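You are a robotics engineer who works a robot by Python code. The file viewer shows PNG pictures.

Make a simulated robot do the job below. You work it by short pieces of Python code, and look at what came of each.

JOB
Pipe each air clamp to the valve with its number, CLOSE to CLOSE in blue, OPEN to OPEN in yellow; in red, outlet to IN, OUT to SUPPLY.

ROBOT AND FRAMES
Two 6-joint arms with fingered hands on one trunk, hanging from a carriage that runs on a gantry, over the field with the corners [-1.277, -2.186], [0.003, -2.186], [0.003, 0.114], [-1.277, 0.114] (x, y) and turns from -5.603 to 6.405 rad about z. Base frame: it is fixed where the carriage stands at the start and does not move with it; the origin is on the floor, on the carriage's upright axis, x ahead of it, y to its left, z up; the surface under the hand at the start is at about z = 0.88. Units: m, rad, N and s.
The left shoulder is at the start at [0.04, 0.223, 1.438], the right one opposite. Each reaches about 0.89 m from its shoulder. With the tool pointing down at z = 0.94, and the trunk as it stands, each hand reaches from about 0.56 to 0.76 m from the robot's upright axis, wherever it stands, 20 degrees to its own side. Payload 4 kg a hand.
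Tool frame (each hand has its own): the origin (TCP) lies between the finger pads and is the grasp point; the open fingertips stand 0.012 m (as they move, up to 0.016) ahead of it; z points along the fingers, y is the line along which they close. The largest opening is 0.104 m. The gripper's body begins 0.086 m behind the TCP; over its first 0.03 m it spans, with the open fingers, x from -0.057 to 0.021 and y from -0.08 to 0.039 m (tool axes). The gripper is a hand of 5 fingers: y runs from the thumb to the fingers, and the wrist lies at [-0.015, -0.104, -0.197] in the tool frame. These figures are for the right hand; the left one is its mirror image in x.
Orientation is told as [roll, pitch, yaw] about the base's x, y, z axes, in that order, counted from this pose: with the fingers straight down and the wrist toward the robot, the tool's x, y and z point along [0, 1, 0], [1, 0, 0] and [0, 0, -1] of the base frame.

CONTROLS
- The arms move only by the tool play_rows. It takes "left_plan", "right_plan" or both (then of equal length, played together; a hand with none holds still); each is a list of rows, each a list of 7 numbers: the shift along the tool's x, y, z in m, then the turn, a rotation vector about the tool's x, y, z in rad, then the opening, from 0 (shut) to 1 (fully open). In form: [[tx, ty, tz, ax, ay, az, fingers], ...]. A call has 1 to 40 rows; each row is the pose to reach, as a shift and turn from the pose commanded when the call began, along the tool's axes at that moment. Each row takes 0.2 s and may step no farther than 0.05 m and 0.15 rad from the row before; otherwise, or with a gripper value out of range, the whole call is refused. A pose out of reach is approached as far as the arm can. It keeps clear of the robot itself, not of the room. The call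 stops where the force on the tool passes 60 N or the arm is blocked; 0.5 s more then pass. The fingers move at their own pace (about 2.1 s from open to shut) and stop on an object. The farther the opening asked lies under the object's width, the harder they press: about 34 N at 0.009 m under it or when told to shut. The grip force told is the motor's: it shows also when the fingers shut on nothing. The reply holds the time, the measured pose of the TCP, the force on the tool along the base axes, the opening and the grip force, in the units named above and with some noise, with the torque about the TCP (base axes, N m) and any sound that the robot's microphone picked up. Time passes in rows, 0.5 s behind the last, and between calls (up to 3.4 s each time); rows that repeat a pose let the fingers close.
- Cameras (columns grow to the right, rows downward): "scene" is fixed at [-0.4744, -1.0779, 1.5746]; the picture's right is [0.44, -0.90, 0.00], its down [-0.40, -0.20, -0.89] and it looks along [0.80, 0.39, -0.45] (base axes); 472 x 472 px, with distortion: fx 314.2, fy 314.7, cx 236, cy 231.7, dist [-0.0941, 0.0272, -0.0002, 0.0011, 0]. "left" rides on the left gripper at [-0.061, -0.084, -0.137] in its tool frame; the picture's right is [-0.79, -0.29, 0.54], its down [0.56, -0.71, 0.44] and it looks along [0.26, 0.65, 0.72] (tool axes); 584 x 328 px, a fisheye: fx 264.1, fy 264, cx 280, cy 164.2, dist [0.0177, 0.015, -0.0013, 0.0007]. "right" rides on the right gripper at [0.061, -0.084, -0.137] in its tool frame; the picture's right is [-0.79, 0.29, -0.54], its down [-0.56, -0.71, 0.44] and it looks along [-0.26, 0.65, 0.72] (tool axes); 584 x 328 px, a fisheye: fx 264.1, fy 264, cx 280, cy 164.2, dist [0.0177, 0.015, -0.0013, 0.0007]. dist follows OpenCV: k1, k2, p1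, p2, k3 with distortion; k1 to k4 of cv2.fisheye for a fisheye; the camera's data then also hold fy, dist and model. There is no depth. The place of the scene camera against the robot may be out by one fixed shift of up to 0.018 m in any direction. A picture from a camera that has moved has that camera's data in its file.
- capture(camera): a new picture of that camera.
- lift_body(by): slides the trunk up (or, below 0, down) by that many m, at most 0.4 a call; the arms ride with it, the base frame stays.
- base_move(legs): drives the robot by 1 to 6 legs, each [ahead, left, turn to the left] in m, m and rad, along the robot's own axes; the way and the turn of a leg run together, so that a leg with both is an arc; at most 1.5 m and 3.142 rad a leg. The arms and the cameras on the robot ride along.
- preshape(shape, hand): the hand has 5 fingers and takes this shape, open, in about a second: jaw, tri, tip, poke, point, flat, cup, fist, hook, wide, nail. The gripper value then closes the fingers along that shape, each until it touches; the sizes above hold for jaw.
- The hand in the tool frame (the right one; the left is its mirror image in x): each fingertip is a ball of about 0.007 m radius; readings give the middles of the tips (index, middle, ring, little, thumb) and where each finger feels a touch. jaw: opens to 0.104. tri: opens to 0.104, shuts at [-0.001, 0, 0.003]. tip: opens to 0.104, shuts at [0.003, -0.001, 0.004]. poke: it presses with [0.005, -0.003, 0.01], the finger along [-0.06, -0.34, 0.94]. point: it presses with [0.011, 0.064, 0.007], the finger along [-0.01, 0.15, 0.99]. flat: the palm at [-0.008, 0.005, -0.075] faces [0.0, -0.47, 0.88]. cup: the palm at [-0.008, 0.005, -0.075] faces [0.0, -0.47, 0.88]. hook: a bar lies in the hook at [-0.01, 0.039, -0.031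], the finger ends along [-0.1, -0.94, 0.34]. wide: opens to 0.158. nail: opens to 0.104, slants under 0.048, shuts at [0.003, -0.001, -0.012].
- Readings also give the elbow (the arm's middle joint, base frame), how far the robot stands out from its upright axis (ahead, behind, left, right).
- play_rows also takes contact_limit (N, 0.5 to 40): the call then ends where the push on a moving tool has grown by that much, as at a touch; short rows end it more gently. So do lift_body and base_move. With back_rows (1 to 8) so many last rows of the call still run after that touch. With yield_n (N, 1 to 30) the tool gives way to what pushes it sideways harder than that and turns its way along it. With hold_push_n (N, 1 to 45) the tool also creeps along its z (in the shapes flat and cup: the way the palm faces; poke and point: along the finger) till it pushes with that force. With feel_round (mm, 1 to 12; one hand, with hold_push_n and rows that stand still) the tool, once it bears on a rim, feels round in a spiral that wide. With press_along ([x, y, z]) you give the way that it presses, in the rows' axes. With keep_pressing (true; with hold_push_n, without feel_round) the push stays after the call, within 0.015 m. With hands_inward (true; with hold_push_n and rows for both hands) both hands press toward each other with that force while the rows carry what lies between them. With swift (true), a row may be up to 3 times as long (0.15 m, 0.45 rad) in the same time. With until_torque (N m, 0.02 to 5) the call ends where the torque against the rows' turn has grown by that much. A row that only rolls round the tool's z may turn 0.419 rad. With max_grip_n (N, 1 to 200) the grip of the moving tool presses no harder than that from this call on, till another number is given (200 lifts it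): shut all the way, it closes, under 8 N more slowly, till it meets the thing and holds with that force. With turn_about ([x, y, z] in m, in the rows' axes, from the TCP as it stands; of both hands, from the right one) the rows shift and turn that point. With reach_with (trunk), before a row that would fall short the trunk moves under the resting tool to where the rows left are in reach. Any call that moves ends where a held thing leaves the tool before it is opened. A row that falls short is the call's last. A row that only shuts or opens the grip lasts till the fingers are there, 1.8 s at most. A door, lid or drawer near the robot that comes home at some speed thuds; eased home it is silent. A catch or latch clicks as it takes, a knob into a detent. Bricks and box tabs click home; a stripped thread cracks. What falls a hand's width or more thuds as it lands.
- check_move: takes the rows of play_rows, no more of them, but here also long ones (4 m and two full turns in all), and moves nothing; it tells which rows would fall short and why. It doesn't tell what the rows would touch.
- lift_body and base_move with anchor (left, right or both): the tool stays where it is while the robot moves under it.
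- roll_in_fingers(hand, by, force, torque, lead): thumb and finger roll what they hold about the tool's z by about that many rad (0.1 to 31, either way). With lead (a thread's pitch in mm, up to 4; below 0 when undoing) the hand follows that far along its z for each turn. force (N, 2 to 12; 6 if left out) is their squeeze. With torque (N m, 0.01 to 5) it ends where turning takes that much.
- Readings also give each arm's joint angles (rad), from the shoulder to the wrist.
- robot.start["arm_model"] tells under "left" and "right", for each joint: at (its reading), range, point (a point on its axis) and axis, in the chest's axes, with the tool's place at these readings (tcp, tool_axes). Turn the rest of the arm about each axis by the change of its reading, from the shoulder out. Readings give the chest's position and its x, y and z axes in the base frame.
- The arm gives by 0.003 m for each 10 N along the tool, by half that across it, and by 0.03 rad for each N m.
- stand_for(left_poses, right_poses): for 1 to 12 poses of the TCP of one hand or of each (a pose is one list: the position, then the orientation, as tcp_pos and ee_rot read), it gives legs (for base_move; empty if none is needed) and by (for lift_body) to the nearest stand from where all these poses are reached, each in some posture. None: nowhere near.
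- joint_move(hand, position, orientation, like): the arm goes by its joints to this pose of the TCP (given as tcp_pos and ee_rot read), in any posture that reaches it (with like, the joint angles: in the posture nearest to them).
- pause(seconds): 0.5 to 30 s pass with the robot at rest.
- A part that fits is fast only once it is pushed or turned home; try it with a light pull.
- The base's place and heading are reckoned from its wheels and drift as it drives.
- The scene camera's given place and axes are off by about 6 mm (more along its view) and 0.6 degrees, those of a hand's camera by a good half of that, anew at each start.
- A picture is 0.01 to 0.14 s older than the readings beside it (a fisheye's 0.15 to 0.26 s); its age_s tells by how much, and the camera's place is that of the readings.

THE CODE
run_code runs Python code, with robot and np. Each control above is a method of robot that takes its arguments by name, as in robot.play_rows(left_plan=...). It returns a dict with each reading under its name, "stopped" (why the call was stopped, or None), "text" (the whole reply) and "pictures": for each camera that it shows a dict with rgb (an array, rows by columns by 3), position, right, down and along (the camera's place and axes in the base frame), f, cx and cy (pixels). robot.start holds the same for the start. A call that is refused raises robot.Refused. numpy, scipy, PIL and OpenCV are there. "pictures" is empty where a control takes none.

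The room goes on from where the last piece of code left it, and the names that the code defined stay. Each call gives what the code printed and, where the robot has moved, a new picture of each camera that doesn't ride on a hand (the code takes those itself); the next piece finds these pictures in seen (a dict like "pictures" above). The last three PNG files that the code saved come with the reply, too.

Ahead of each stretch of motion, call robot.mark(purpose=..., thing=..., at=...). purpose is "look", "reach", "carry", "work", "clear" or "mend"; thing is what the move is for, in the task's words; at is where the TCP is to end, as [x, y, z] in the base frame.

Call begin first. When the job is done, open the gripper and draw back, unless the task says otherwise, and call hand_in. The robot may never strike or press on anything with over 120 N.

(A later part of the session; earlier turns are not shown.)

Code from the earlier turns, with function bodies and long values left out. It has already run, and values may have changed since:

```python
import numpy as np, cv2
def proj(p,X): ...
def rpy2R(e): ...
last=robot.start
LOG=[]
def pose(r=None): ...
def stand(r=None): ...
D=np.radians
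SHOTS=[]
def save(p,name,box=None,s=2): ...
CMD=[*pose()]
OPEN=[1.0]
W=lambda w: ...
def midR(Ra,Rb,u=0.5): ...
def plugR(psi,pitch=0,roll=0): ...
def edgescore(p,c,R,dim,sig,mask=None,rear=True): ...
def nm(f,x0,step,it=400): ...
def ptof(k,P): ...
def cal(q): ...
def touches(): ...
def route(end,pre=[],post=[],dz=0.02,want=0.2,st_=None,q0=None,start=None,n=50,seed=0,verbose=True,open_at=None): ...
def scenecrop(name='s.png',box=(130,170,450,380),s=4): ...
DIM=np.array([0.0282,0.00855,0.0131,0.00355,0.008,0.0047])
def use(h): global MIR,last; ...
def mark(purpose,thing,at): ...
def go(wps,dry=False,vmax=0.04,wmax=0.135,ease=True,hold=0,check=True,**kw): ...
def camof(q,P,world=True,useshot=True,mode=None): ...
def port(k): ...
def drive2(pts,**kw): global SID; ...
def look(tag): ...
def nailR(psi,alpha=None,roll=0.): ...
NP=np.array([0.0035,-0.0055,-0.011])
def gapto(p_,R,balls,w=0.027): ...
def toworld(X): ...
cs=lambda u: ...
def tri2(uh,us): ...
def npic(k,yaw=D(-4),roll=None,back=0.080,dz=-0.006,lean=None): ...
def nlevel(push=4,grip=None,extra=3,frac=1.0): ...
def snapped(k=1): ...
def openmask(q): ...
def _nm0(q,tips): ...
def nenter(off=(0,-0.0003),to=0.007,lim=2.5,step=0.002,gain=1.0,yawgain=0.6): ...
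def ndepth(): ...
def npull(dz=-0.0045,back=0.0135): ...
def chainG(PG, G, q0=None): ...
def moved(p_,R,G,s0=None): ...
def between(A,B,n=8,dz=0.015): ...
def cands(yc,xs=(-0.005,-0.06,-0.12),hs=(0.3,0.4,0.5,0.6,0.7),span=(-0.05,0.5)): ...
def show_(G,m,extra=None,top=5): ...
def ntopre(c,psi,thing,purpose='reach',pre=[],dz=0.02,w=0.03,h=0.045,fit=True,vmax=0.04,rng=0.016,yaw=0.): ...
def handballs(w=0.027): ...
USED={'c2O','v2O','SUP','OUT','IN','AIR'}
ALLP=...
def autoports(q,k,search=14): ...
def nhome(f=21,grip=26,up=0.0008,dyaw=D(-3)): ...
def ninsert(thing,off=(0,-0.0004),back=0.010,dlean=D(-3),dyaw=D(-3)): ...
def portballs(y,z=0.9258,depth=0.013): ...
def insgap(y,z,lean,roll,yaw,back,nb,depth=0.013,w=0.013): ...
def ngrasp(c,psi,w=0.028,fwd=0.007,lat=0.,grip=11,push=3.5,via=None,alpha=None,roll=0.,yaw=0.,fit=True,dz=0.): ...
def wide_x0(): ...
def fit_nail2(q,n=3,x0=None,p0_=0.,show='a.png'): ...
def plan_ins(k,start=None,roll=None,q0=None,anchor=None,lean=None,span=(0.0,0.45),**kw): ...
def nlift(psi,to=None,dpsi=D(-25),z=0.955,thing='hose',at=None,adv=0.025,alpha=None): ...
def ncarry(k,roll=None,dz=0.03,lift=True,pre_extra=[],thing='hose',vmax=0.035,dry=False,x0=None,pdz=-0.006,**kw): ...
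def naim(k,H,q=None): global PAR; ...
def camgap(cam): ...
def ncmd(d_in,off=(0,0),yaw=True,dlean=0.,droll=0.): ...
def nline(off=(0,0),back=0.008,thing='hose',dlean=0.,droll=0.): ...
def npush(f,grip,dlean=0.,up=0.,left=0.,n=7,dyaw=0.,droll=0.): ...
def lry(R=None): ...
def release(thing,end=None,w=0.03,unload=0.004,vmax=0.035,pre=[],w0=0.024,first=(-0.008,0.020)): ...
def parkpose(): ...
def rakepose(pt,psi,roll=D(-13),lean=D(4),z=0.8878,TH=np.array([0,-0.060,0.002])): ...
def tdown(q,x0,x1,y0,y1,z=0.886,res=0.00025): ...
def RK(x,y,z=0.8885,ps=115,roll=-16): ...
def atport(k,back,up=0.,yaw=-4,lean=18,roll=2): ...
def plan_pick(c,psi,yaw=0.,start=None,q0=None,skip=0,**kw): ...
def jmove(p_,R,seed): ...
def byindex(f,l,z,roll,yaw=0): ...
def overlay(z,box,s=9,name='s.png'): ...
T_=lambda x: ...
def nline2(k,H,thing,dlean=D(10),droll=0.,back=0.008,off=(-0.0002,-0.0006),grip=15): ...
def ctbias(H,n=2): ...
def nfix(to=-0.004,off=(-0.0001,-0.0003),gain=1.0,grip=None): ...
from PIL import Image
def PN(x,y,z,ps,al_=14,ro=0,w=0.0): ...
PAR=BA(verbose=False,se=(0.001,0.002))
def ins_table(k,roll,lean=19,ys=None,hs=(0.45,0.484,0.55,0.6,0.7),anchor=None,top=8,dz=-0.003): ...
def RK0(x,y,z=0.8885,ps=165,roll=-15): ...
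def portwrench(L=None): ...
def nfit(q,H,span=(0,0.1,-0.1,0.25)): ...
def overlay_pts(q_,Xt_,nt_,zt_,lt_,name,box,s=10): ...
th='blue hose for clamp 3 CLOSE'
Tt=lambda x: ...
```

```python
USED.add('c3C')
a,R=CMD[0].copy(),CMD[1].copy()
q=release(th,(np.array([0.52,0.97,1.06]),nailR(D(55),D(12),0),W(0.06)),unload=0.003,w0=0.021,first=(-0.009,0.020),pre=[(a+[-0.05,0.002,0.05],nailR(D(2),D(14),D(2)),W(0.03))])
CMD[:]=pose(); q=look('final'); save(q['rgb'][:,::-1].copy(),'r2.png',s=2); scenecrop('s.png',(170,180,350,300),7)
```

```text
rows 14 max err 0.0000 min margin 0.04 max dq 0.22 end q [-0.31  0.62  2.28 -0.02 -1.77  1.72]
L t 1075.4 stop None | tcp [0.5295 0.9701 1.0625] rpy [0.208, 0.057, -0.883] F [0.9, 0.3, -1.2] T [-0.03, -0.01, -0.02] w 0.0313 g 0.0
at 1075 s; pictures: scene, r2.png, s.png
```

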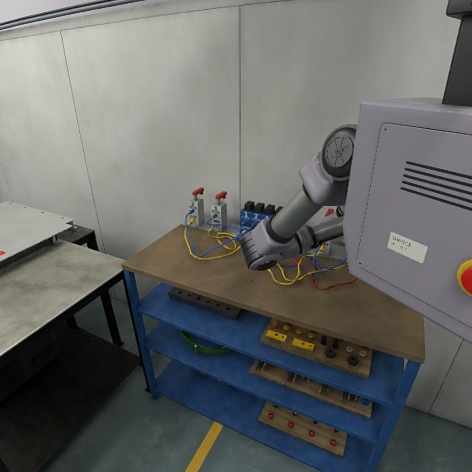

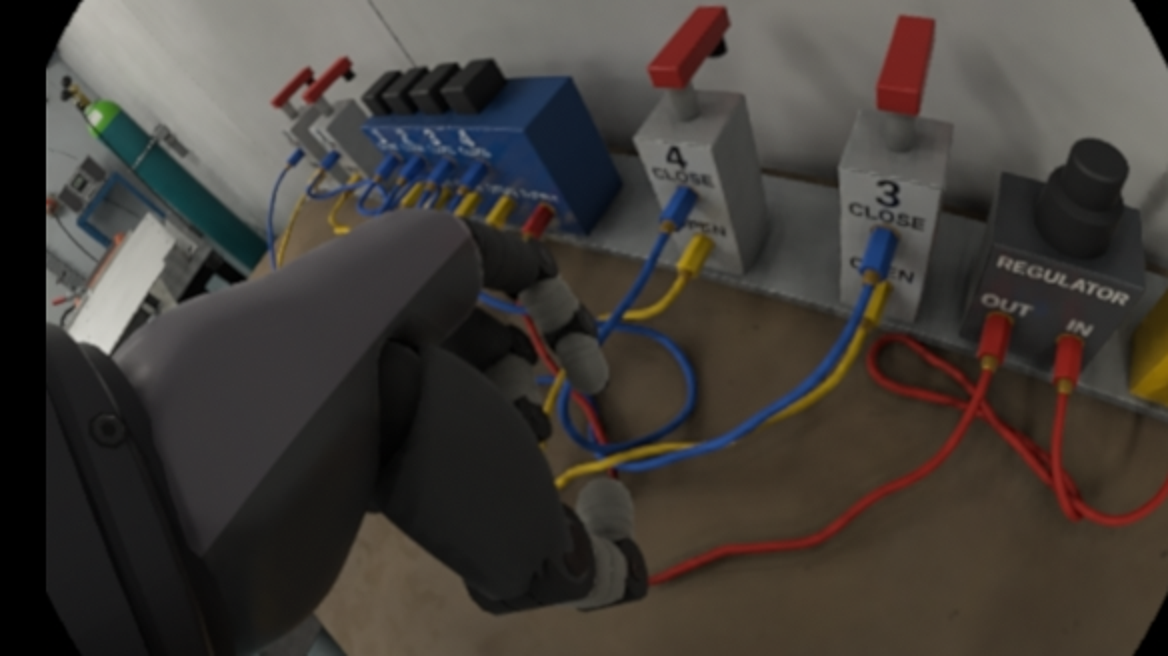

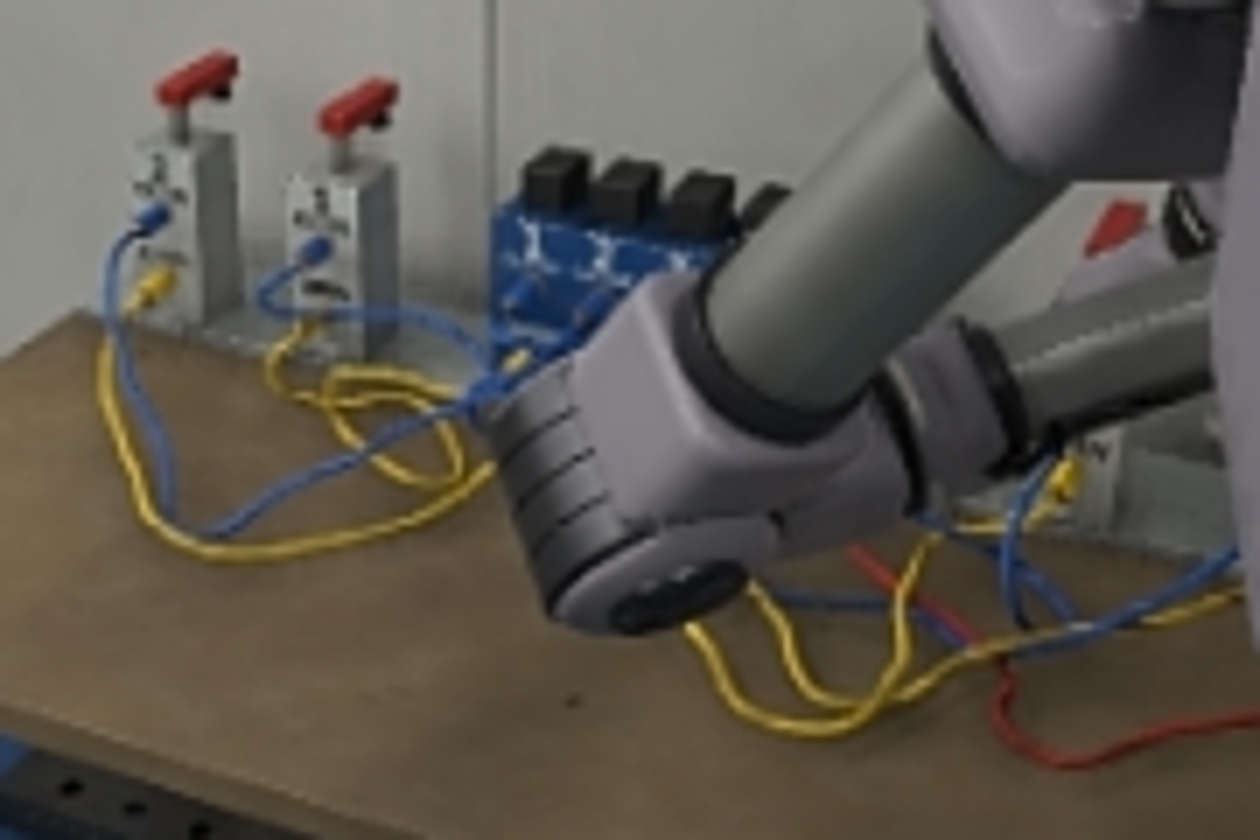

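```python
print(ALLP)
def plugview(q_,kk,res=0.00015):
    cam=camof(q_,PAR); mv=np.array([1,q_.get('mir',1),1.]); X=ptof(kk,PAR)*mv; n=np.array([1,-PAR['x'][1],0])*mv; n/=np.linalg.norm(n)
    v=X-n*0.015-cam['position']; v/=np.linalg.norm(v); l=np.cross(v,n); l/=np.linalg.norm(l)
    S,Lg=np.meshgrid(np.arange(-0.008,0.042,res),np.arange(-0.014,0.014,res)); P=X-S.ravel()[:,None]*n+Lg.ravel()[:,None]*l
    uv=proj(cam,P).reshape(*S.shape,2).astype(np.float32); o=cv2.remap(q_['rgb'],uv[...,0],uv[...,1],cv2.INTER_CUBIC); o=np.clip(o*1.35,0,255).astype(np.uint8)
    for s_ in (0.0,0.0287):
        c_=int((s_+0.008)/res); cv2.line(o,(c_,0),(c_,25),(0,255,0),1); cv2.line(o,(c_,o.shape[0]-25),(c_,o.shape[0]),(0,255,0),1)
    cv2.putText(o,'%s #%d %s %.0fdeg'%(kk,q_['id'],q_['tag'],np.degrees(np.arccos(abs(v@n)))),(60,14),0,0.45,(255,255,255)); return o
def bestviews(kk,first,n=1):
    out=[]
    for q_ in SHOTS[first:]:
        if q_['cam']!='right' or 'e%d'%q_['id'] not in PAR: continue
        cam=camof(q_,PAR); X=ptof(kk,PAR)*[1,q_.get('mir',1),1]; v=X-[0.015,0,0]-cam['position']; u=proj(cam,X-[0.015,0,0])
        if v@cam['along']<0.02 or not(15<u[0]<540 and 8<u[1]<320) or openmask(q_)[int(u[1]),int(u[0])]<0.5: continue
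        out.append((q_['id'],np.linalg.norm(v)))
    return out
for kk in ALLP: print(kk,[(i,round(d,2)) for i,d in bestviews(kk,150)][-5:])
```

```text
['c2O', 'c2C', 'c1O', 'c1C', 'v1O', 'v1C', 'v2O', 'v2C', 'v3O', 'v3C', 'v4O', 'v4C', 'SUP', 'c4O', 'c4C', 'c3O', 'c3C', 'OUT', 'IN', 'AIR']
c2O [(177, np.float64(0.23)), (204, np.float64(0.26)), (205, np.float64(0.27)), (241, np.float64(0.2))]
c2C [(177, np.float64(0.2)), (204, np.float64(0.23)), (205, np.float64(0.23)), (241, np.float64(0.15))]
c1O [(186, np.float64(0.24)), (191, np.float64(0.24)), (204, np.float64(0.2)), (205, np.float64(0.2)), (241, np.float64(0.27))]
c1C [(177, np.float64(0.11)), (204, np.float64(0.15)), (205, np.float64(0.15)), (241, np.float64(0.23))]
v1O [(186, np.float64(0.16)), (191, np.float64(0.16)), (220, np.float64(0.2)), (231, np.float64(0.22)), (241, np.float64(0.39))]
v1C [(186, np.float64(0.11)), (191, np.float64(0.11)), (220, np.float64(0.15)), (231, np.float64(0.17))]
v2O [(191, np.float64(0.15)), (220, np.float64(0.22)), (231, np.float64(0.22)), (252, np.float64(0.2)), (269, np.float64(0.41))]
v2C [(186, np.float64(0.11)), (191, np.float64(0.1)), (220, np.float64(0.17)), (231, np.float64(0.18)), (252, np.float64(0.15))]
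v3O [(220, np.float64(0.24)), (231, np.float64(0.24)), (252, np.float64(0.2)), (262, np.float64(0.2)), (269, np.float64(0.36))]
v3C [(162, np.float64(0.1)), (220, np.float64(0.21)), (231, np.float64(0.19)), (252, np.float64(0.15)), (262, np.float64(0.15))]
v4O [(231, np.float64(0.26)), (252, np.float64(0.22)), (262, np.float64(0.2)), (269, np.float64(0.32)), (280, np.float64(0.43))]
v4C [(220, np.float64(0.24)), (231, np.float64(0.22)), (252, np.float64(0.17)), (262, np.float64(0.15)), (269, np.float64(0.29))]
SUP [(231, np.float64(0.29)), (252, np.float64(0.24)), (262, np.float64(0.22)), (269, np.float64(0.29)), (280, np.float64(0.39))]
c4O [(153, np.float64(0.15)), (162, np.float64(0.3)), (262, np.float64(0.31)), (269, np.float64(0.21)), (280, np.float64(0.27))]
c4C [(153, np.float64(0.11)), (269, np.float64(0.16)), (280, np.float64(0.23))]
c3O [(153, np.float64(0.23)), (280, np.float64(0.2))]
c3C [(280, np.float64(0.16))]
OUT [(153, np.float64(0.3))]
IN []
AIR []
at 1075 s; pictures: none, as the robot has not moved
```

```python
sel=[('c2O',241),('c1O',241),('c1C',241),('v1O',220),('v1C',231),('v2O',220),('v2C',252),('v3O',252),('v3C',262),('v4O',262),('v4C',269),('SUP',262),('c4O',269),('c4C',280),('c3O',280),('SUP',252)]
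T_l=[plugview(SHOTS[i],kk) for kk,i in sel]
Image.fromarray(np.vstack([np.hstack(T_l[r*4:r*4+4]) for r in range(4)])).save('s.png')
print([(s_['id'],s_['tag']) for s_ in SHOTS[236:] if s_['cam']=='right'])
qf_=[s_ for s_ in SHOTS if s_['tag']=='final'][-1]; ql_=[s_ for s_ in SHOTS if s_['tag']=='lift'][-1]; qr_=[s_ for s_ in SHOTS if s_['tag']=='released' and s_.get('mir',1)==1 and s_['id']>241][0]
T2=[plugview(qf_,'c3C'),plugview(qf_,'c4C'),plugview(qf_,'OUT'),plugview(qf_,'IN'),plugview(ql_,'AIR'),plugview(ql_,'IN'),plugview(ql_,'OUT'),plugview(qr_,'c2C')]
Image.fromarray(np.vstack([np.hstack(T2[r*4:r*4+4]) for r in range(2)])).save('b.png')
```

```text
[(236, 'released'), (237, 'pre'), (238, 'shut'), (239, 'lift'), (240, 'c2C'), (241, 'c2C'), (242, 'near'), (243, 'near'), (244, 'near'), (245, 'near'), (246, 'released'), (247, 'pre'), (248, 'pre'), (249, 'shut'), (250, 'lift'), (251, 'v3C'), (252, 'v3C'), (253, 'near'), (254, 'near'), (255, 'near'), (256, 'pushed'), (257, 'released'), (258, 'pre'), (259, 'shut'), (260, 'lift'), (261, 'v4C'), (262, 'v4C'), (263, 'near'), (264, 'released'), (265, 'pre'), (266, 'shut'), (267, 'lift'), (268, 'c4C'), (269, 'c4C'), (270, 'near'), (271, 'near'), (272, 'near'), (273, 'near'), (274, 'released'), (275, 'pre'), (276, 'shut'), (277, 'lift'), (278, 'lift'), (279, 'c3C'), (280, 'c3C'), (281, 'near'), (282, 'near'), (283, 'released'), (284, 'final')]
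at 1075 s; pictures: s.png, b.png
```

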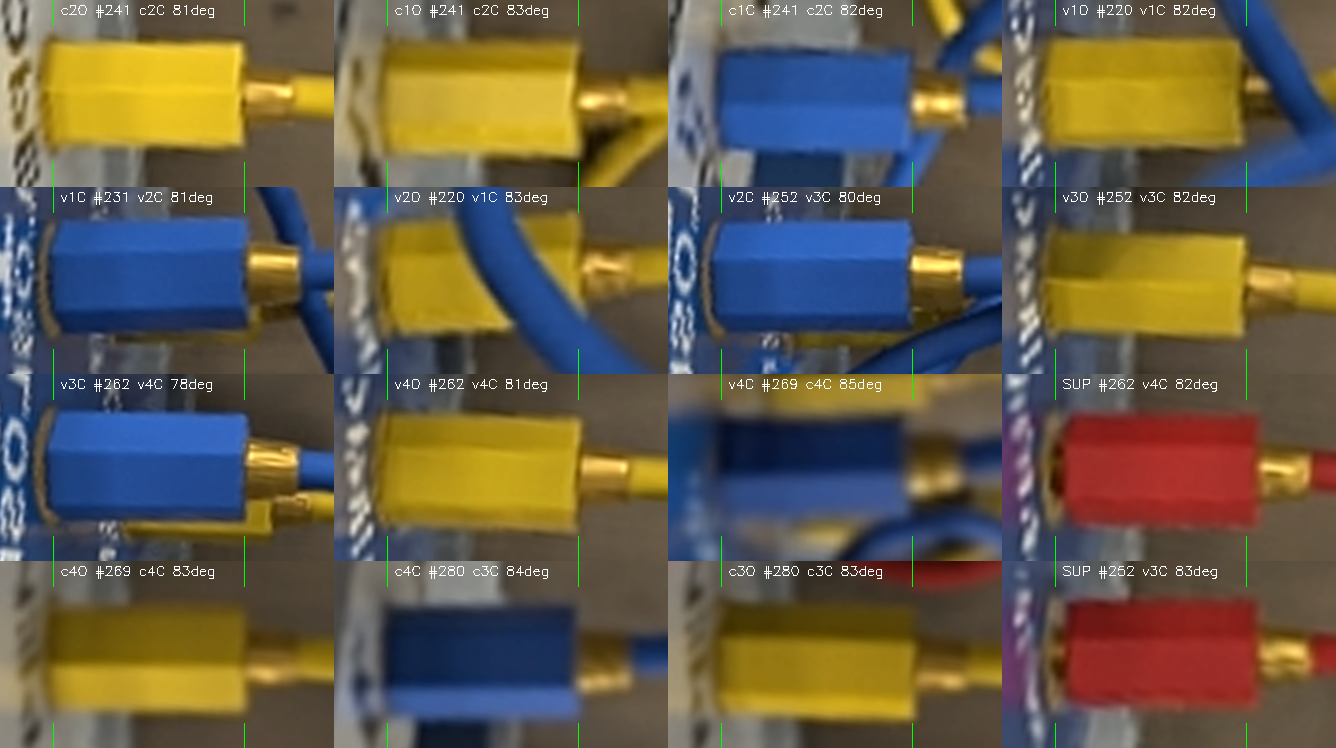

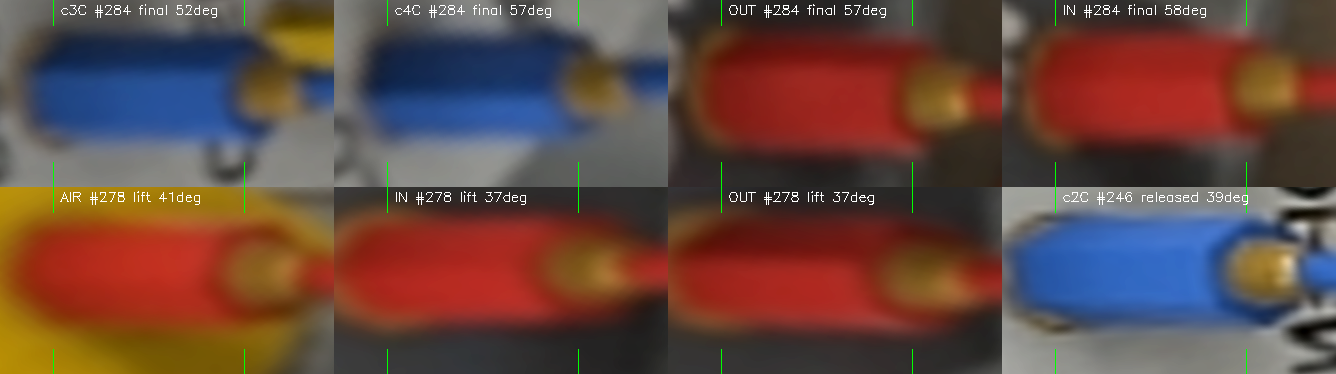

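```python
ev=[(i,L['time'],L.get('heard'),np.round(L['right_tcp_pos'],3).tolist()) for i,L in enumerate(LOG) if L.get('heard')]
for e_ in ev: print(e_)
print([(s_['id'],s_['tag'],s_.get('L',{}).get('time')) for s_ in SHOTS[60:200] if s_['cam']=='right' and s_['tag'] in ALLP])
```

```text
(78, 203.4, 'snap', [0.699, 0.581, 0.927])
(132, 323.7, 'snap', [0.7, 0.728, 0.928])
(161, 402.3, 'snap', [0.699, 1.094, 0.913])
(175, 434.5, 'snap', [0.698, 1.231, 0.91])
(190, 469.1, 'snap', [0.698, -1.144, 0.911])
(205, 500.4, 'snap', [0.7, -1.018, 0.91])
(222, 548.1, 'snap', [0.702, -0.627, 0.912])
(242, 589.0, 'snap', [0.702, -0.89, 0.918])
(256, 623.3, 'snap', [0.697, -0.684, 0.912])
(277, 682.4, 'snap', [0.698, 0.376, 0.916])
(282, 692.8, 'snap', [0.702, 0.244, 0.912])
(305, 744.4, 'snap', [0.704, 0.53, 0.914])
(321, 781.0, 'snap', [0.701, 0.375, 0.962])
(344, 833.9, 'snap', [0.695, -0.531, 0.96])
(359, 862.1, 'snap', [0.698, -0.58, 0.962])
(372, 906.7, 'snap', [0.699, -0.246, 0.961])
(393, 952.4, 'snap', [0.703, -0.63, 0.961])
(408, 985.0, 'snap', [0.698, -0.681, 0.961])
(423, 1027.1, 'snap', [0.693, 0.887, 0.962])
(440, 1070.7, 'snap', [0.7, 1.015, 0.961])
[(64, 'v2O', None), (84, 'SUP', None), (88, 'SUP', 268.2), (106, 'OUT', 376.6), (107, 'OUT', 379.0), (108, 'OUT', 379.0), (109, 'OUT', 379.0), (121, 'AIR', 425.4), (122, 'AIR', 425.4), (128, 'IN', 457.4), (129, 'IN', 457.4), (136, 'c3O', 492.0), (137, 'c3O', 492.0), (142, 'v3O', 527.8), (143, 'v3O', 527.8), (152, 'c4O', 575.5), (153, 'c4O', 575.5), (162, 'v4O', 613.3), (177, 'c1O', 673.5), (180, 'c2O', 686.6), (186, 'v1O', 711.5), (191, 'v1O', 720.3)]
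at 1075 s; pictures: none, as the robot has not moved
```

```python
for i in range(112,142):
    L=LOG[i]; print(i,L['time'],np.round(L['right_tcp_pos'],4),L['right_ft_force'],L['right_width'],L['right_grip_force'],L.get('heard',''))
ids=[]
for q_ in SHOTS[88:]:
    if q_['cam']!='right': continue
    cam=camof(q_,PAR); X=ptof('SUP',PAR)*[1,q_.get('mir',1),1]; v=X-[0.015,0,0]-cam['position']; u=proj(cam,X-[0.015,0,0])
    if v@cam['along']>0.02 and 15<u[0]<540 and 8<u[1]<320 and np.linalg.norm(v)<0.33 and abs(v[0])/np.linalg.norm(v)<0.5 and openmask(q_)[int(u[1]),int(u[0])]>0.5: ids.append(q_['id'])
print([(i,SHOTS[i]['tag'],SHOTS[i].get('L',{}).get('time')) for i in ids])
ids=[ids[int(j)] for j in np.linspace(0,len(ids)-1,min(20,len(ids)))]
T_l=[plugview(SHOTS[i],'SUP') for i in ids]; T_l+=[T_l[0]*0]*(-len(T_l)%4)
Image.fromarray(np.vstack([np.hstack(T_l[r*4:r*4+4]) for r in range(len(T_l)//4)])).save('s.png')
```

```text
112 272.3 [0.69   0.7312 0.9263] [-2.2, 1.0, -0.8] 0.0119 12.4 
113 274.2 [0.6944 0.7316 0.9246] [-4.5, 0.8, -0.1] 0.01 12.0 
114 275.9 [0.6973 0.7314 0.9236] [-12.7, 1.1, 0.2] 0.0104 12.0 
115 277.4 [0.7004 0.7309 0.9223] [-17.6, 1.8, 2.4] 0.0099 12.0 
116 278.9 [0.7014 0.7312 0.9262] [-3.6, 1.4, -1.3] 0.0191 0.0 
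117 281.3 [0.6953 0.7316 0.9277] [1.2, -0.6, 0.3] 0.0096 22.4 
118 283.6 [0.698  0.7311 0.9255] [-18.4, -0.1, 5.6] 0.0092 21.9 
119 285.2 [0.7013 0.7295 0.9258] [-25.7, 1.1, 6.6] 0.0092 21.9 
120 287.1 [0.6923 0.7297 0.9281] [0.3, -1.0, -0.3] 0.0086 22.2 
121 288.5 [0.6637 0.7299 0.9276] [0.2, 0.1, 0.1] 0.0086 22.2 
122 289.6 [0.6878 0.7314 0.929 ] [0.2, 0.2, -0.1] 0.0086 22.3 
123 291.4 [0.6958 0.7291 0.9263] [-1.9, -1.7, -0.2] 0.0087 22.1 
124 293.1 [0.6978 0.7299 0.9261] [-4.1, -1.2, 1.1] 0.009 21.9 
125 293.9 [0.6982 0.73   0.9262] [-6.6, -2.9, -0.4] 0.009 21.8 
126 296.9 [0.6936 0.7304 0.9287] [0.2, -0.7, -0.2] 0.007 20.0 
127 298.8 [0.696  0.7302 0.9284] [-14.2, -1.7, 1.7] 0.0073 20.4 
128 315.3 [0.6982 0.729  0.9297] [-5.0, 0.5, -0.6] 0.0065 20.2 
129 316.8 [0.6997 0.7286 0.9288] [-14.4, 1.8, 5.5] 0.0062 20.2 
130 318.5 [0.7019 0.7275 0.9305] [-15.7, -0.7, -0.2] 0.0062 20.2 
131 321.2 [0.6981 0.7297 0.9284] [0.0, -0.1, 0.9] 0.0083 22.5 
132 323.7 [0.6995 0.7279 0.9275] [-17.8, -0.9, 1.4] 0.0083 21.7 snap
133 325.2 [0.6971 0.7292 0.928 ] [7.2, 0.7, 1.2] 0.0082 21.9 
134 328.0 [0.5557 0.6604 1.0312] [-0.2, -0.0, -1.3] 0.0319 0.0 
135 329.9 [0.3962 0.4354 1.0307] [-0.3, -0.6, 0.0] 0.0319 0.1 
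136 332.2 [0.3932 0.3082 0.9422] [-0.2, 0.7, 0.1] 0.0295 0.0 
137 333.7 [0.4109 0.3543 0.8963] [0.1, 0.2, -0.4] 0.0223 0.2 
138 336.2 [0.412  0.3534 0.895 ] [0.6, -0.4, 3.6] 0.0119 12.3 
139 338.4 [0.3507 0.4992 0.9398] [0.1, -0.1, 0.1] 0.002 0.1 
140 343.8 [0.3151 0.4376 0.9401] [-0.9, 0.5, 0.5] 0.0276 0.0 
141 345.1 [0.3037 0.4313 0.8926] [-0.6, -1.1, 5.6] 0.0233 0.2 
[(88, 'SUP', 268.2), (89, 'atSUP', 272.3), (90, 'regrip', 278.9), (91, 'x', 283.6), (92, 'x', 287.1), (93, 'SUP2', 288.5), (94, 'released', 328.0), (142, 'v3O', 527.8), (143, 'v3O', 527.8), (144, 'near', 533.6), (145, 'chk', 546.5), (162, 'v4O', 613.3), (163, 'near', 615.6), (164, 'near', 617.4), (165, 'in', 619.8), (220, 'v1C', 818.5), (221, 'v1Cb', 818.5), (222, 'near', 825.8), (223, 'near', 826.7), (224, 'pushed', 833.9), (230, 'v2C', 850.8), (231, 'v2C', 850.8), (232, 'near', 852.3), (233, 'near', 853.2), (234, 'near', 856.8), (235, 'pushed', 860.3), (251, 'v3C', 936.7), (252, 'v3C', 936.7), (253, 'near', 938.7), (254, 'near', 939.6), (255, 'near', 943.5), (256, 'pushed', 950.8), (261, 'v4C', 975.8), (262, 'v4C', 975.8), (263, 'near', 977.0), (268, 'c4C', 1009.8), (269, 'c4C', 1009.8), (270, 'near', 1009.8), (271, 'near', 1019.2), (272, 'near', 1019.2), (273, 'near', 1020.1)]
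at 1075 s; pictures: s.png
```

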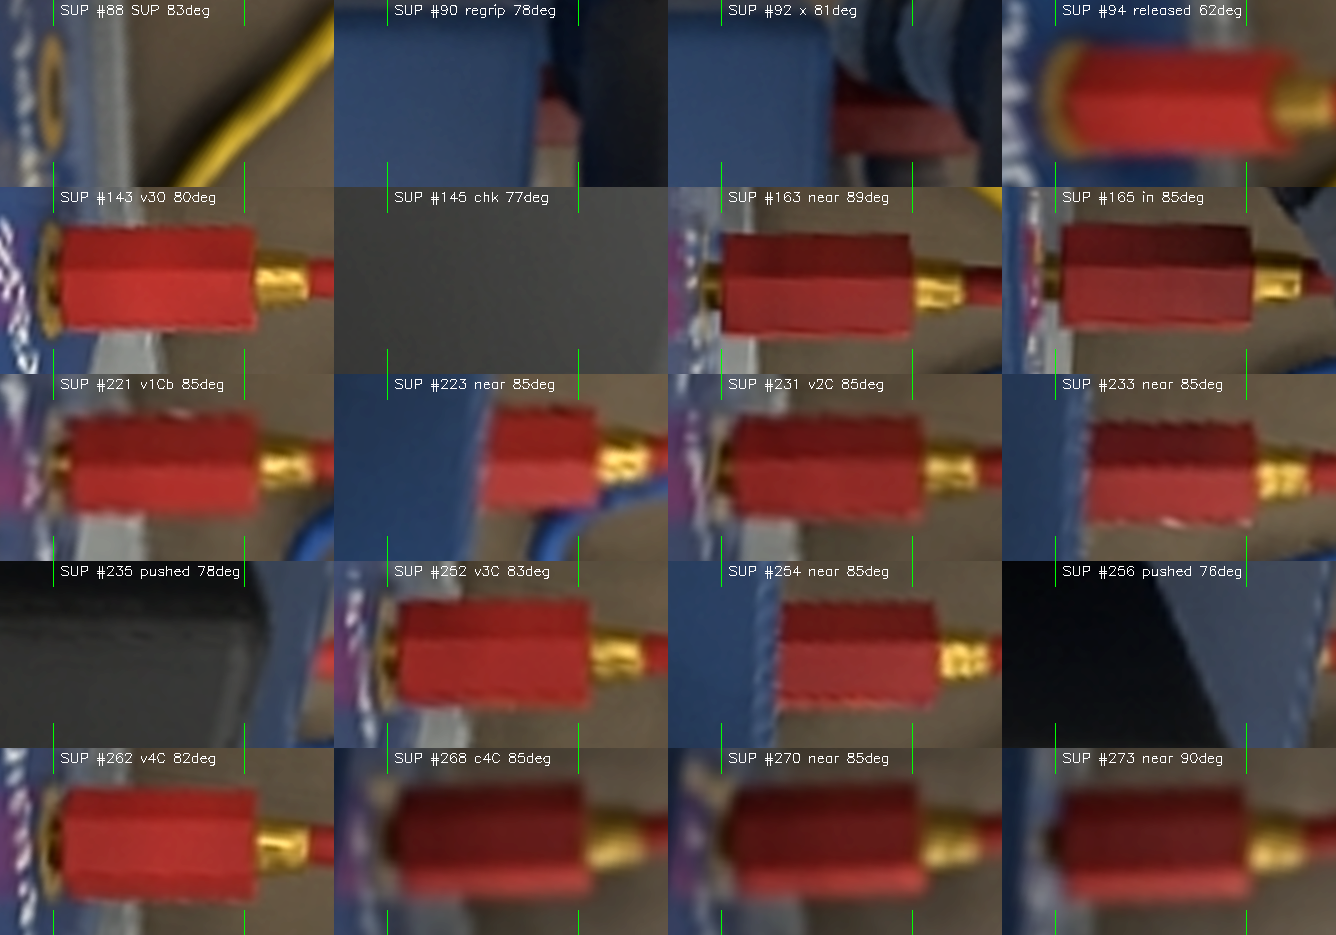

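```python
def sideids(kk,first,dmax=0.6,cmax=0.55):
    ids=[]
    for q_ in SHOTS[first:]:
        if q_['cam']!='right': continue
        cam=camof(q_,PAR); X=ptof(kk,PAR)*[1,q_.get('mir',1),1]; v=X-[0.015,0,0]-cam['position']; u=proj(cam,X-[0.015,0,0])
        if v@cam['along']>0.02 and 15<u[0]<540 and 6<u[1]<320 and np.linalg.norm(v)<dmax and abs(v[0])/np.linalg.norm(v)<cmax and openmask(q_)[int(u[1]),int(u[0])]>0.5: ids.append((round(np.linalg.norm(v)+0.3*abs(v[0])/np.linalg.norm(v),3),q_['id']))
    return [i for _,i in sorted(ids)]
T_l=[]
for kk,first in (('AIR',126),('IN',133),('OUT',116),('c2C',246)):
    ids=sideids(kk,first,cmax=0.7); print(kk,ids); row_=[plugview(SHOTS[i],kk) for i in ids[:4]]; T_l+=row_+[np.zeros_like(plugview(SHOTS[262],'SUP'))]*(4-len(row_))
Image.fromarray(np.vstack([np.hstack(T_l[r*4:r*4+4]) for r in range(4)])).save('s.png')
```

```text
AIR [130, 128, 129, 131, 132, 133, 139, 275]
IN [138, 136, 137, 133, 139, 283, 284, 171]
OUT [130, 128, 129, 138, 136, 137, 116, 117, 123, 121, 122, 124, 154, 155, 152, 153, 156, 133, 118, 139, 283, 284, 157, 274, 171]
c2C []
at 1075 s; pictures: s.png
```

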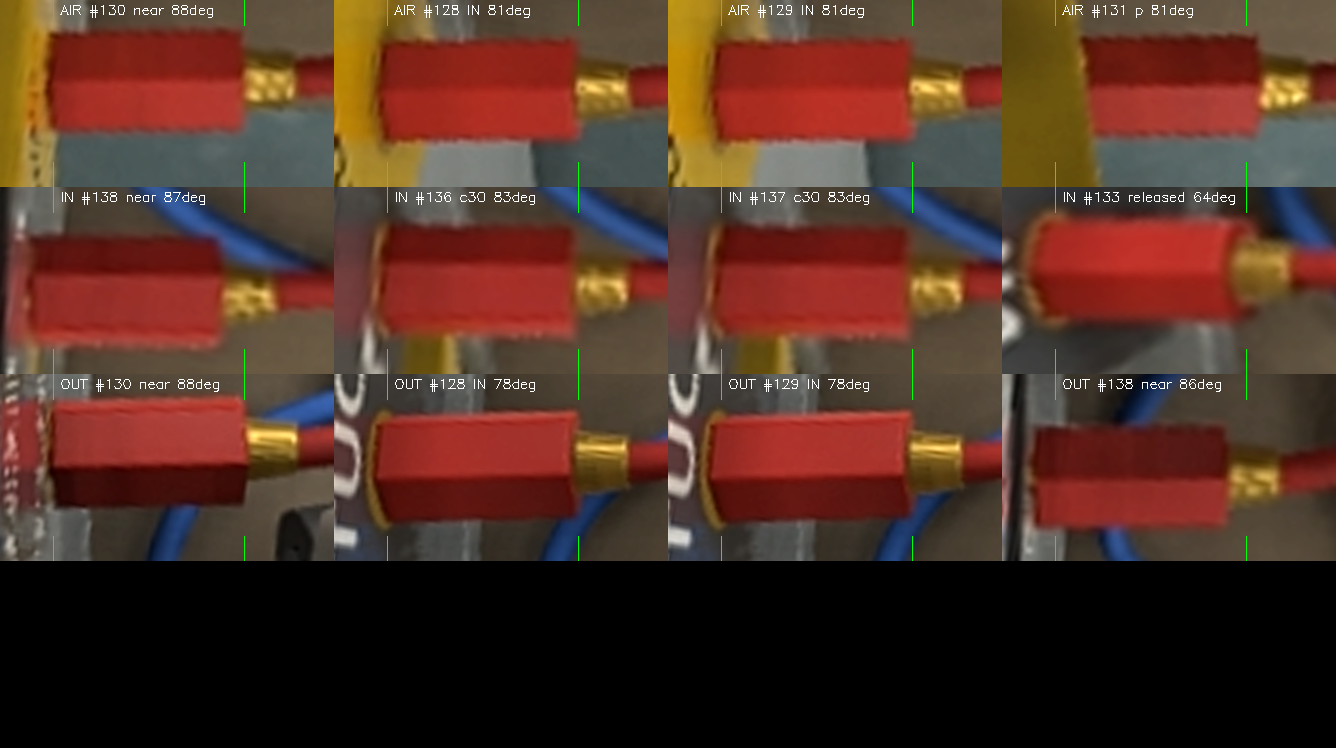

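```python
nbO=portballs(-0.681,0.9257); nbC=portballs(-0.681,0.9755); nbS=portballs(-0.731,0.9257,depth=0.011)
def suppose(back,lat,up,yaw,lean,roll):
    R=nailR(D(yaw),D(lean),D(roll)); return np.array([0.7135-back,-0.731+lat,0.9257+up])-R@NP,R
for roll in (8,12,16,20):
  for lean in (17,21):
    o=[]
    for (back,lat,up,yaw,w) in ((0.025,0,0,-2,0.022),(0.025,0,0,-2,0.013),(0.019,0,0.002,-14,0.013),(0.028,-0.004,0.015,-2,0.022),(0.03,-0.012,0.03,-2,0.022),(0.032,-0.014,0.045,-2,0.022)):
        p_,R=suppose(back,lat,up,yaw,lean,roll); o.append('%4.1f/%4.1f'%(gapto(p_,R,nbO,w)*1000,gapto(p_,R,nbC,w)*1000))
    p_,R=suppose(0.019,0,0.002,-14,lean-2,roll); cam=p_+R@[0.061,-0.084,-0.137]; Hb=handballs(0.013); Pw=Hb[:,:3]@R.T+p_
    print(roll,lean,o,'cam',np.round(cam,3),'%.3f'%camgap(cam),'face %.1f'%((0.713-Pw[:,0]-Hb[:,3]).min()*1000))
for i in (255,256):
    L=LOG[i]; a=np.array(L['right_tcp_pos']); R=rpy2R(L['right_ee_rot']); cam=a+R@[0.061,-0.084,-0.137]; print(lry(R),cam,camgap(cam))
for i in (221,222):
    L=LOG[i]; a=np.array(L['right_tcp_pos']); R=rpy2R(L['right_ee_rot']); cam=a+R@[0.061,-0.084,-0.137]; print(lry(R),cam,camgap(cam))
```

```text
8 17 [' 2.7/-1.8', ' 5.2/-0.1', ' 7.5/-2.3', '16.9/ 1.4', '33.8/ 9.3', '48.0/12.9'] cam [ 0.744 -0.703  1.076] 0.026 face -0.9
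8 21 [' 2.9/-0.9', ' 5.3/ 0.9', ' 7.5/-2.8', '17.1/ 2.0', '34.0/ 9.4', '48.2/13.0'] cam [ 0.735 -0.701  1.079] 0.029 face -0.4
12 17 [' 5.2/-0.1', ' 7.2/ 1.7', ' 9.6/-0.3', '19.5/ 3.4', '36.4/10.7', '50.6/14.6'] cam [ 0.742 -0.713  1.079] 0.031 face -0.7
12 21 [' 5.3/ 0.7', ' 7.3/ 2.5', ' 9.6/-0.9', '19.7/ 3.7', '36.7/10.8', '50.9/14.8'] cam [ 0.732 -0.711  1.081] 0.032 face -0.1
16 17 [' 7.7/ 2.3', ' 9.4/ 4.0', '11.7/ 2.1', '22.1/ 5.5', '39.1/11.7', '53.3/16.6'] cam [ 0.739 -0.723  1.08 ] 0.037 face -0.4
16 21 [' 7.9/ 2.9', ' 9.5/ 4.7', '11.8/ 1.5', '22.3/ 5.6', '39.3/11.8', '53.5/16.8'] cam [ 0.73  -0.722  1.083] 0.038 face 0.1
20 17 ['10.3/ 5.0', '11.7/ 6.8', '14.0/ 4.9', '24.8/ 7.1', '41.7/13.1', '55.7/18.8'] cam [ 0.737 -0.734  1.081] 0.044 face -0.1
20 21 ['10.5/ 5.5', '11.8/ 7.2', '14.1/ 4.3', '25.0/ 7.2', '42.0/13.1', '55.9/19.0'] cam [ 0.727 -0.732  1.084] 0.046 face 0.4
[-11.   25.8  -2. ] [ 0.7157 -0.6197  1.0696] 0.026129376925193414
[-16.3  28.5  -1.2] [ 0.7226 -0.6212  1.07  ] 0.02254287876214182
[-14.5  15.3  14.4] [ 0.7438 -0.6174  1.0761] 0.02612813663451652
[-20.4  15.3  14.4] [ 0.7499 -0.6197  1.0772] 0.027228136634516398
at 1075 s; pictures: none, as the robot has not moved
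```

```python
pp,Rp=parkpose(); wps=route((pp,Rp,W(0.03)),dz=0.0); mark('clear',th,pp); go(wps,vmax=0.04,wmax=0.14)
use('right'); OPEN[0]=W(0.03); print(stand(),last['right_shape'],last['right_width'])
th='red hose in SUPPLY'; k='SUP'
G=np.array([(-0.008,y,h,1.438) for y in np.arange(-0.70,-0.35,0.03) for h in (0.40,0.46,0.52,0.6,0.68)]); Tt=lambda x:(np.tile(x[0],(len(G),1)),np.tile(x[1],(len(G),1,1)))
A=moved(*CMD,G); pic=suppose(0.07,-0.012,0.07,-2,19,14); f1=suppose(0.025,0,0,-2,19,18); f2=suppose(0.012,0,0.003,-16,18,18)
m,Q=chainG([A]+between(A,pic)+[Tt(f1),Tt(f2)],G,None)
sc=np.minimum(m[-3:].min(0),0.25)+0.5*np.minimum(m[:-3].min(0),0.25)-0.1*(G[:,1]+0.7)
for i in np.argsort(-sc)[:6]: print(G[i][:3],np.round(m[:,i],2),'hand',np.round(A[0][i],3))
```

```text
route [0. 0. 0. 0. 0. 0.] q min 0.22 len 0.11 rows 8 clear 0.162
rows 8 max err 0.0000 min margin 0.24 max dq 0.19 end q [-0.37  0.34  2.18 -1.09 -1.38  1.82]
L t 1077.6 stop None | tcp [0.5443 0.9472 1.1726] rpy [0.64, -0.686, -1.132] F [-0.5, -0.3, 0.5] T [-0.01, -0.01, -0.01] w 0.0313 g 0.1
[-0.0075 -1.1901 -0.519   1.4378] nail 0.0297
[-0.008 -0.37   0.46 ] [0.34 0.39 0.34 0.24 0.19 0.18 0.21 0.27 0.36 0.37 0.27] hand [ 0.536 -0.649  1.175]
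[-0.008 -0.43   0.4  ] [0.34 0.4  0.38 0.28 0.21 0.17 0.17 0.2  0.27 0.35 0.25] hand [ 0.519 -0.742  1.175]
[-0.008 -0.37   0.52 ] [0.34 0.38 0.31 0.21 0.16 0.17 0.23 0.31 0.39 0.41 0.32] hand [ 0.552 -0.616  1.175]
[-0.008 -0.4    0.46 ] [0.34 0.39 0.35 0.25 0.18 0.16 0.17 0.23 0.31 0.39 0.29] hand [ 0.536 -0.679  1.175]
[-0.008 -0.43   0.46 ] [0.34 0.39 0.35 0.25 0.18 0.14 0.15 0.19 0.26 0.4  0.31] hand [ 0.536 -0.709  1.175]
[-0.008 -0.4    0.4  ] [0.34 0.4  0.37 0.28 0.21 0.18 0.19 0.23 0.3  0.34 0.23] hand [ 0.519 -0.712  1.175]
at 1078 s; pictures: scene
```

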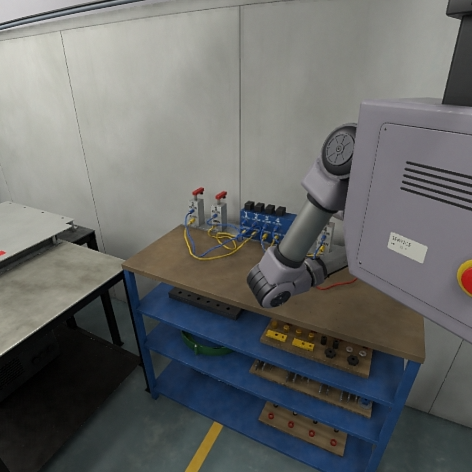

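```python
mark('mend',th,suppose(0.025,0,0,-2,19,18)[0]); drive2([(-0.08,-0.82,-0.04),(-0.008,-0.44,0.44)])
print(port('SUP'))
pic=suppose(0.075,-0.012,0.062,-2,19,14); wps=route((*pic,W(0.022)),dz=0.01); go(wps,hold=3,wmax=0.14)
q=look('SUPb'); save(q,'r2.png'); scenecrop('s.png',(230,200,350,300),9)
```

```text
R t 1082.1 stop None | tcp [ 0.5342 -0.7364  1.1745] rpy [0.656, -0.69, -1.228] F [0.6, -0.5, -0.6] T [0.02, 0.01, -0.01] w 0.0297 g 0.0
stand [-0.0016 -0.4412  0.43    1.4385]
(array([ 0.7143, -0.7309,  0.9253]), array([ 1.    , -0.0004,  0.    ]))
route [ 0.   -0.01 -0.2   0.   -0.01 -0.12] q min 0.20 len 0.23 rows 12 clear 0.061
rows 12 max err 0.0000 min margin 0.20 max dq 0.15 end q [ 0.2   0.49  1.49  0.1  -1.75  2.33]
R t 1085.4 stop None | tcp [ 0.6365 -0.7431  0.9759] rpy [0.252, 0.33, -1.883] F [-0.9, 0.5, 0.4] T [0.0, 0.0, 0.03] w 0.0207 g 0.0
    right_mean force : [-0.03, 0.29, 0.08]
at 1085 s; pictures: scene, r2.png, s.png
```

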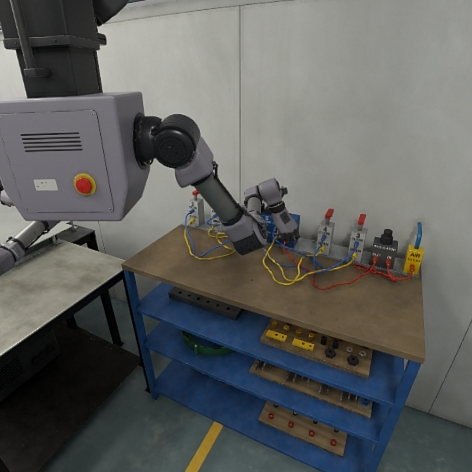

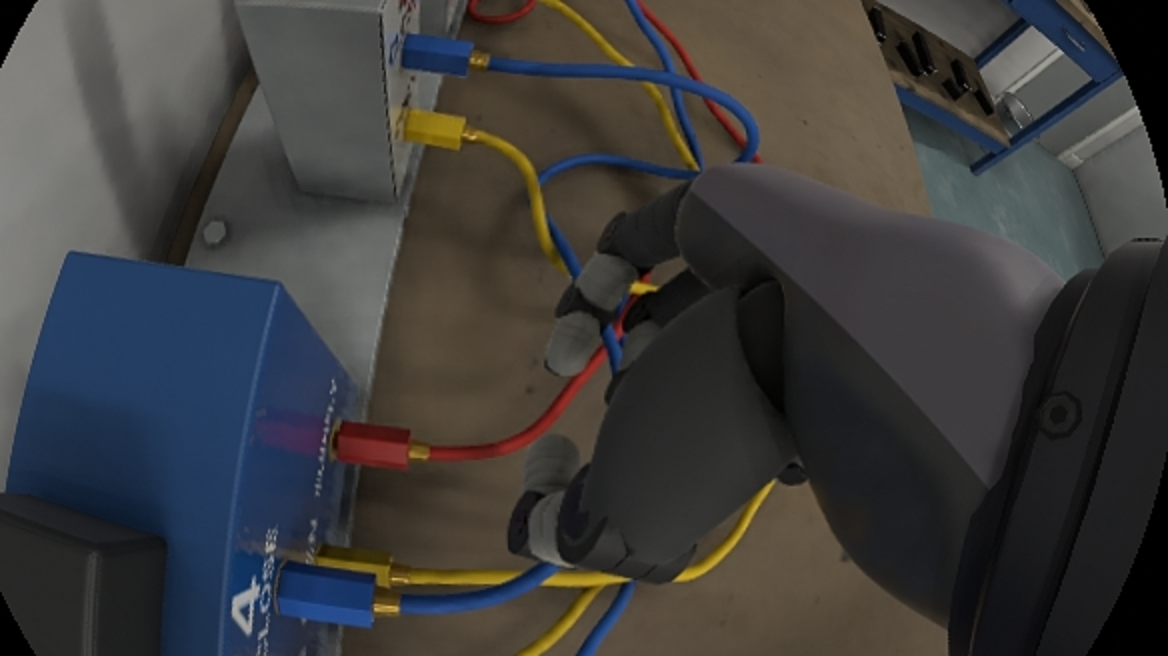

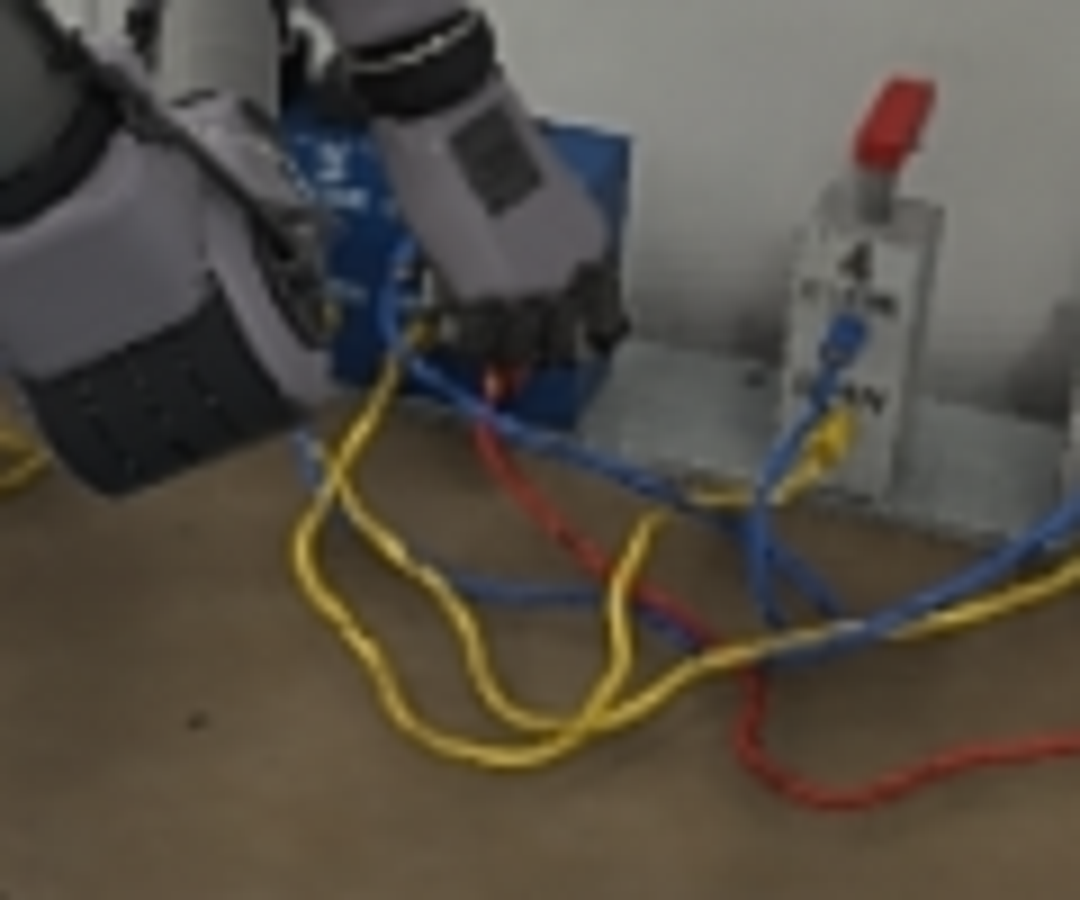

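```python
qc=cal(q); m=openmask(q)
def fitseated(kk,out):
    X,n=port(kk); un=lambda x:(X-n*(0.0146+out)+[x[0],x[1],0],plugR(0,0,x[2]),DIM); best=None
    for r0 in (0,0.35,0.7):
        x=np.array([0,0,r0],float)
        for sig in (2.0,1.0,0.5): x,s=nm(lambda x:-edgescore(qc,*un(x)[:2],DIM,sig,m,rear=False),x,np.array([0.001,0.001,0.1])*sig,150)
        if best is None or s>best[1]: best=(x,s)
    return best[0]
T_l=[plugview(q,kk) for kk in ('SUP','v4C','v4O','c4O','c4C')]; T_l.append(T_l[0]*0)
Image.fromarray(np.vstack([np.hstack(T_l[:3]),np.hstack(T_l[3:])])).save('s.png')
for kk,o_ in (('SUP',0.002),('v4C',0),('c4O',0),('c4C',0)): print(kk,np.round(fitseated(kk,o_)*[1000,1000,57.3],1))
```

```text
SUP [ -2.   -0.2 -18.3]
v4C [-1.8  0.5 22.2]
c4O [-1.1  0.  31.1]
c4C [-1.1 -1.5 47.9]
at 1085 s; pictures: s.png
```

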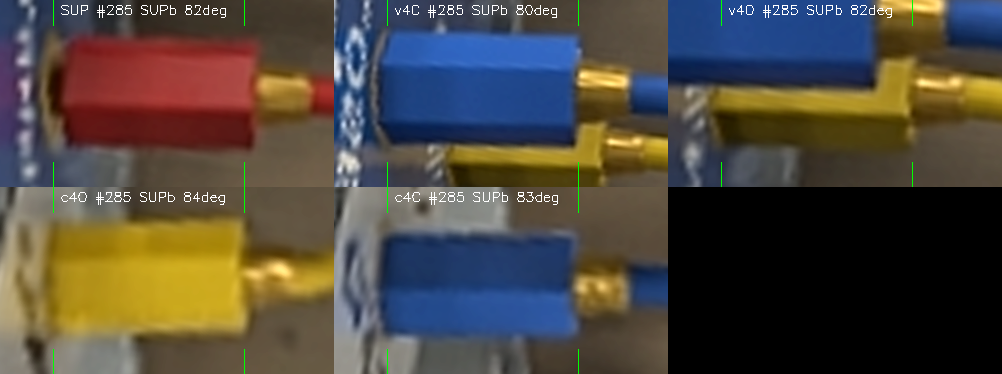

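```python
XS=np.array([0.7125,-0.731,0.9255]); PC=np.array([0.0035,-0.0022,-0.0125]); sh_=np.array([-0.0005,0,0,0])
def sp(back,lat,up,yaw=-2,lean=19,roll=18):
    R=nailR(D(yaw),D(lean),D(roll)); return XS+[-back,lat,up]-R@PC,R
path=[sp(0.045,-0.013,0.045,roll=16),sp(0.030,-0.008,0.024),sp(0.026,-0.002,0.010),sp(0.0245,0,0)]
prev=(CMD[0],CMD[1])
for P_ in path:
    for u in (0.33,0.66,1):
        p_=prev[0]+(P_[0]-prev[0])*u; R=midR(prev[1],P_[1],u); print(np.round(p_,3),np.round([gapto(p_,R,b+sh_,0.025)*1000 for b in (nbO,nbC,nbS)],1))
    prev=P_
touches()
```

```text
[ 0.647 -0.743  0.969] [69.  27.3 55.7]
[ 0.658 -0.742  0.964] [60.6 21.4 47.5]
[ 0.668 -0.742  0.958] [52.6 15.1 38.5]
[ 0.673 -0.74   0.951] [45.3  9.6 31. ]
[ 0.678 -0.738  0.944] [38.2  5.8 23.8]
[ 0.683 -0.736  0.937] [31.4  4.7 17. ]
[ 0.684 -0.734  0.932] [26.4  3.4 13.4]
[ 0.686 -0.732  0.927] [21.4  2.1 10.3]
[ 0.687 -0.73   0.923] [16.2  0.8  7.5]
[ 0.687 -0.729  0.919] [13.   0.8  5.9]
[ 0.688 -0.729  0.916] [9.8 0.1 4.5]
[ 0.688 -0.728  0.913] [ 6.6 -0.2  2. ]
tips tool [ 0.0069  0.0166 -0.0117  0.0012 -0.0189 -0.0123] world [ 0.634  -0.7632  0.9829  0.639  -0.7293  0.9936]
at 1085 s; pictures: none, as the robot has not moved
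```

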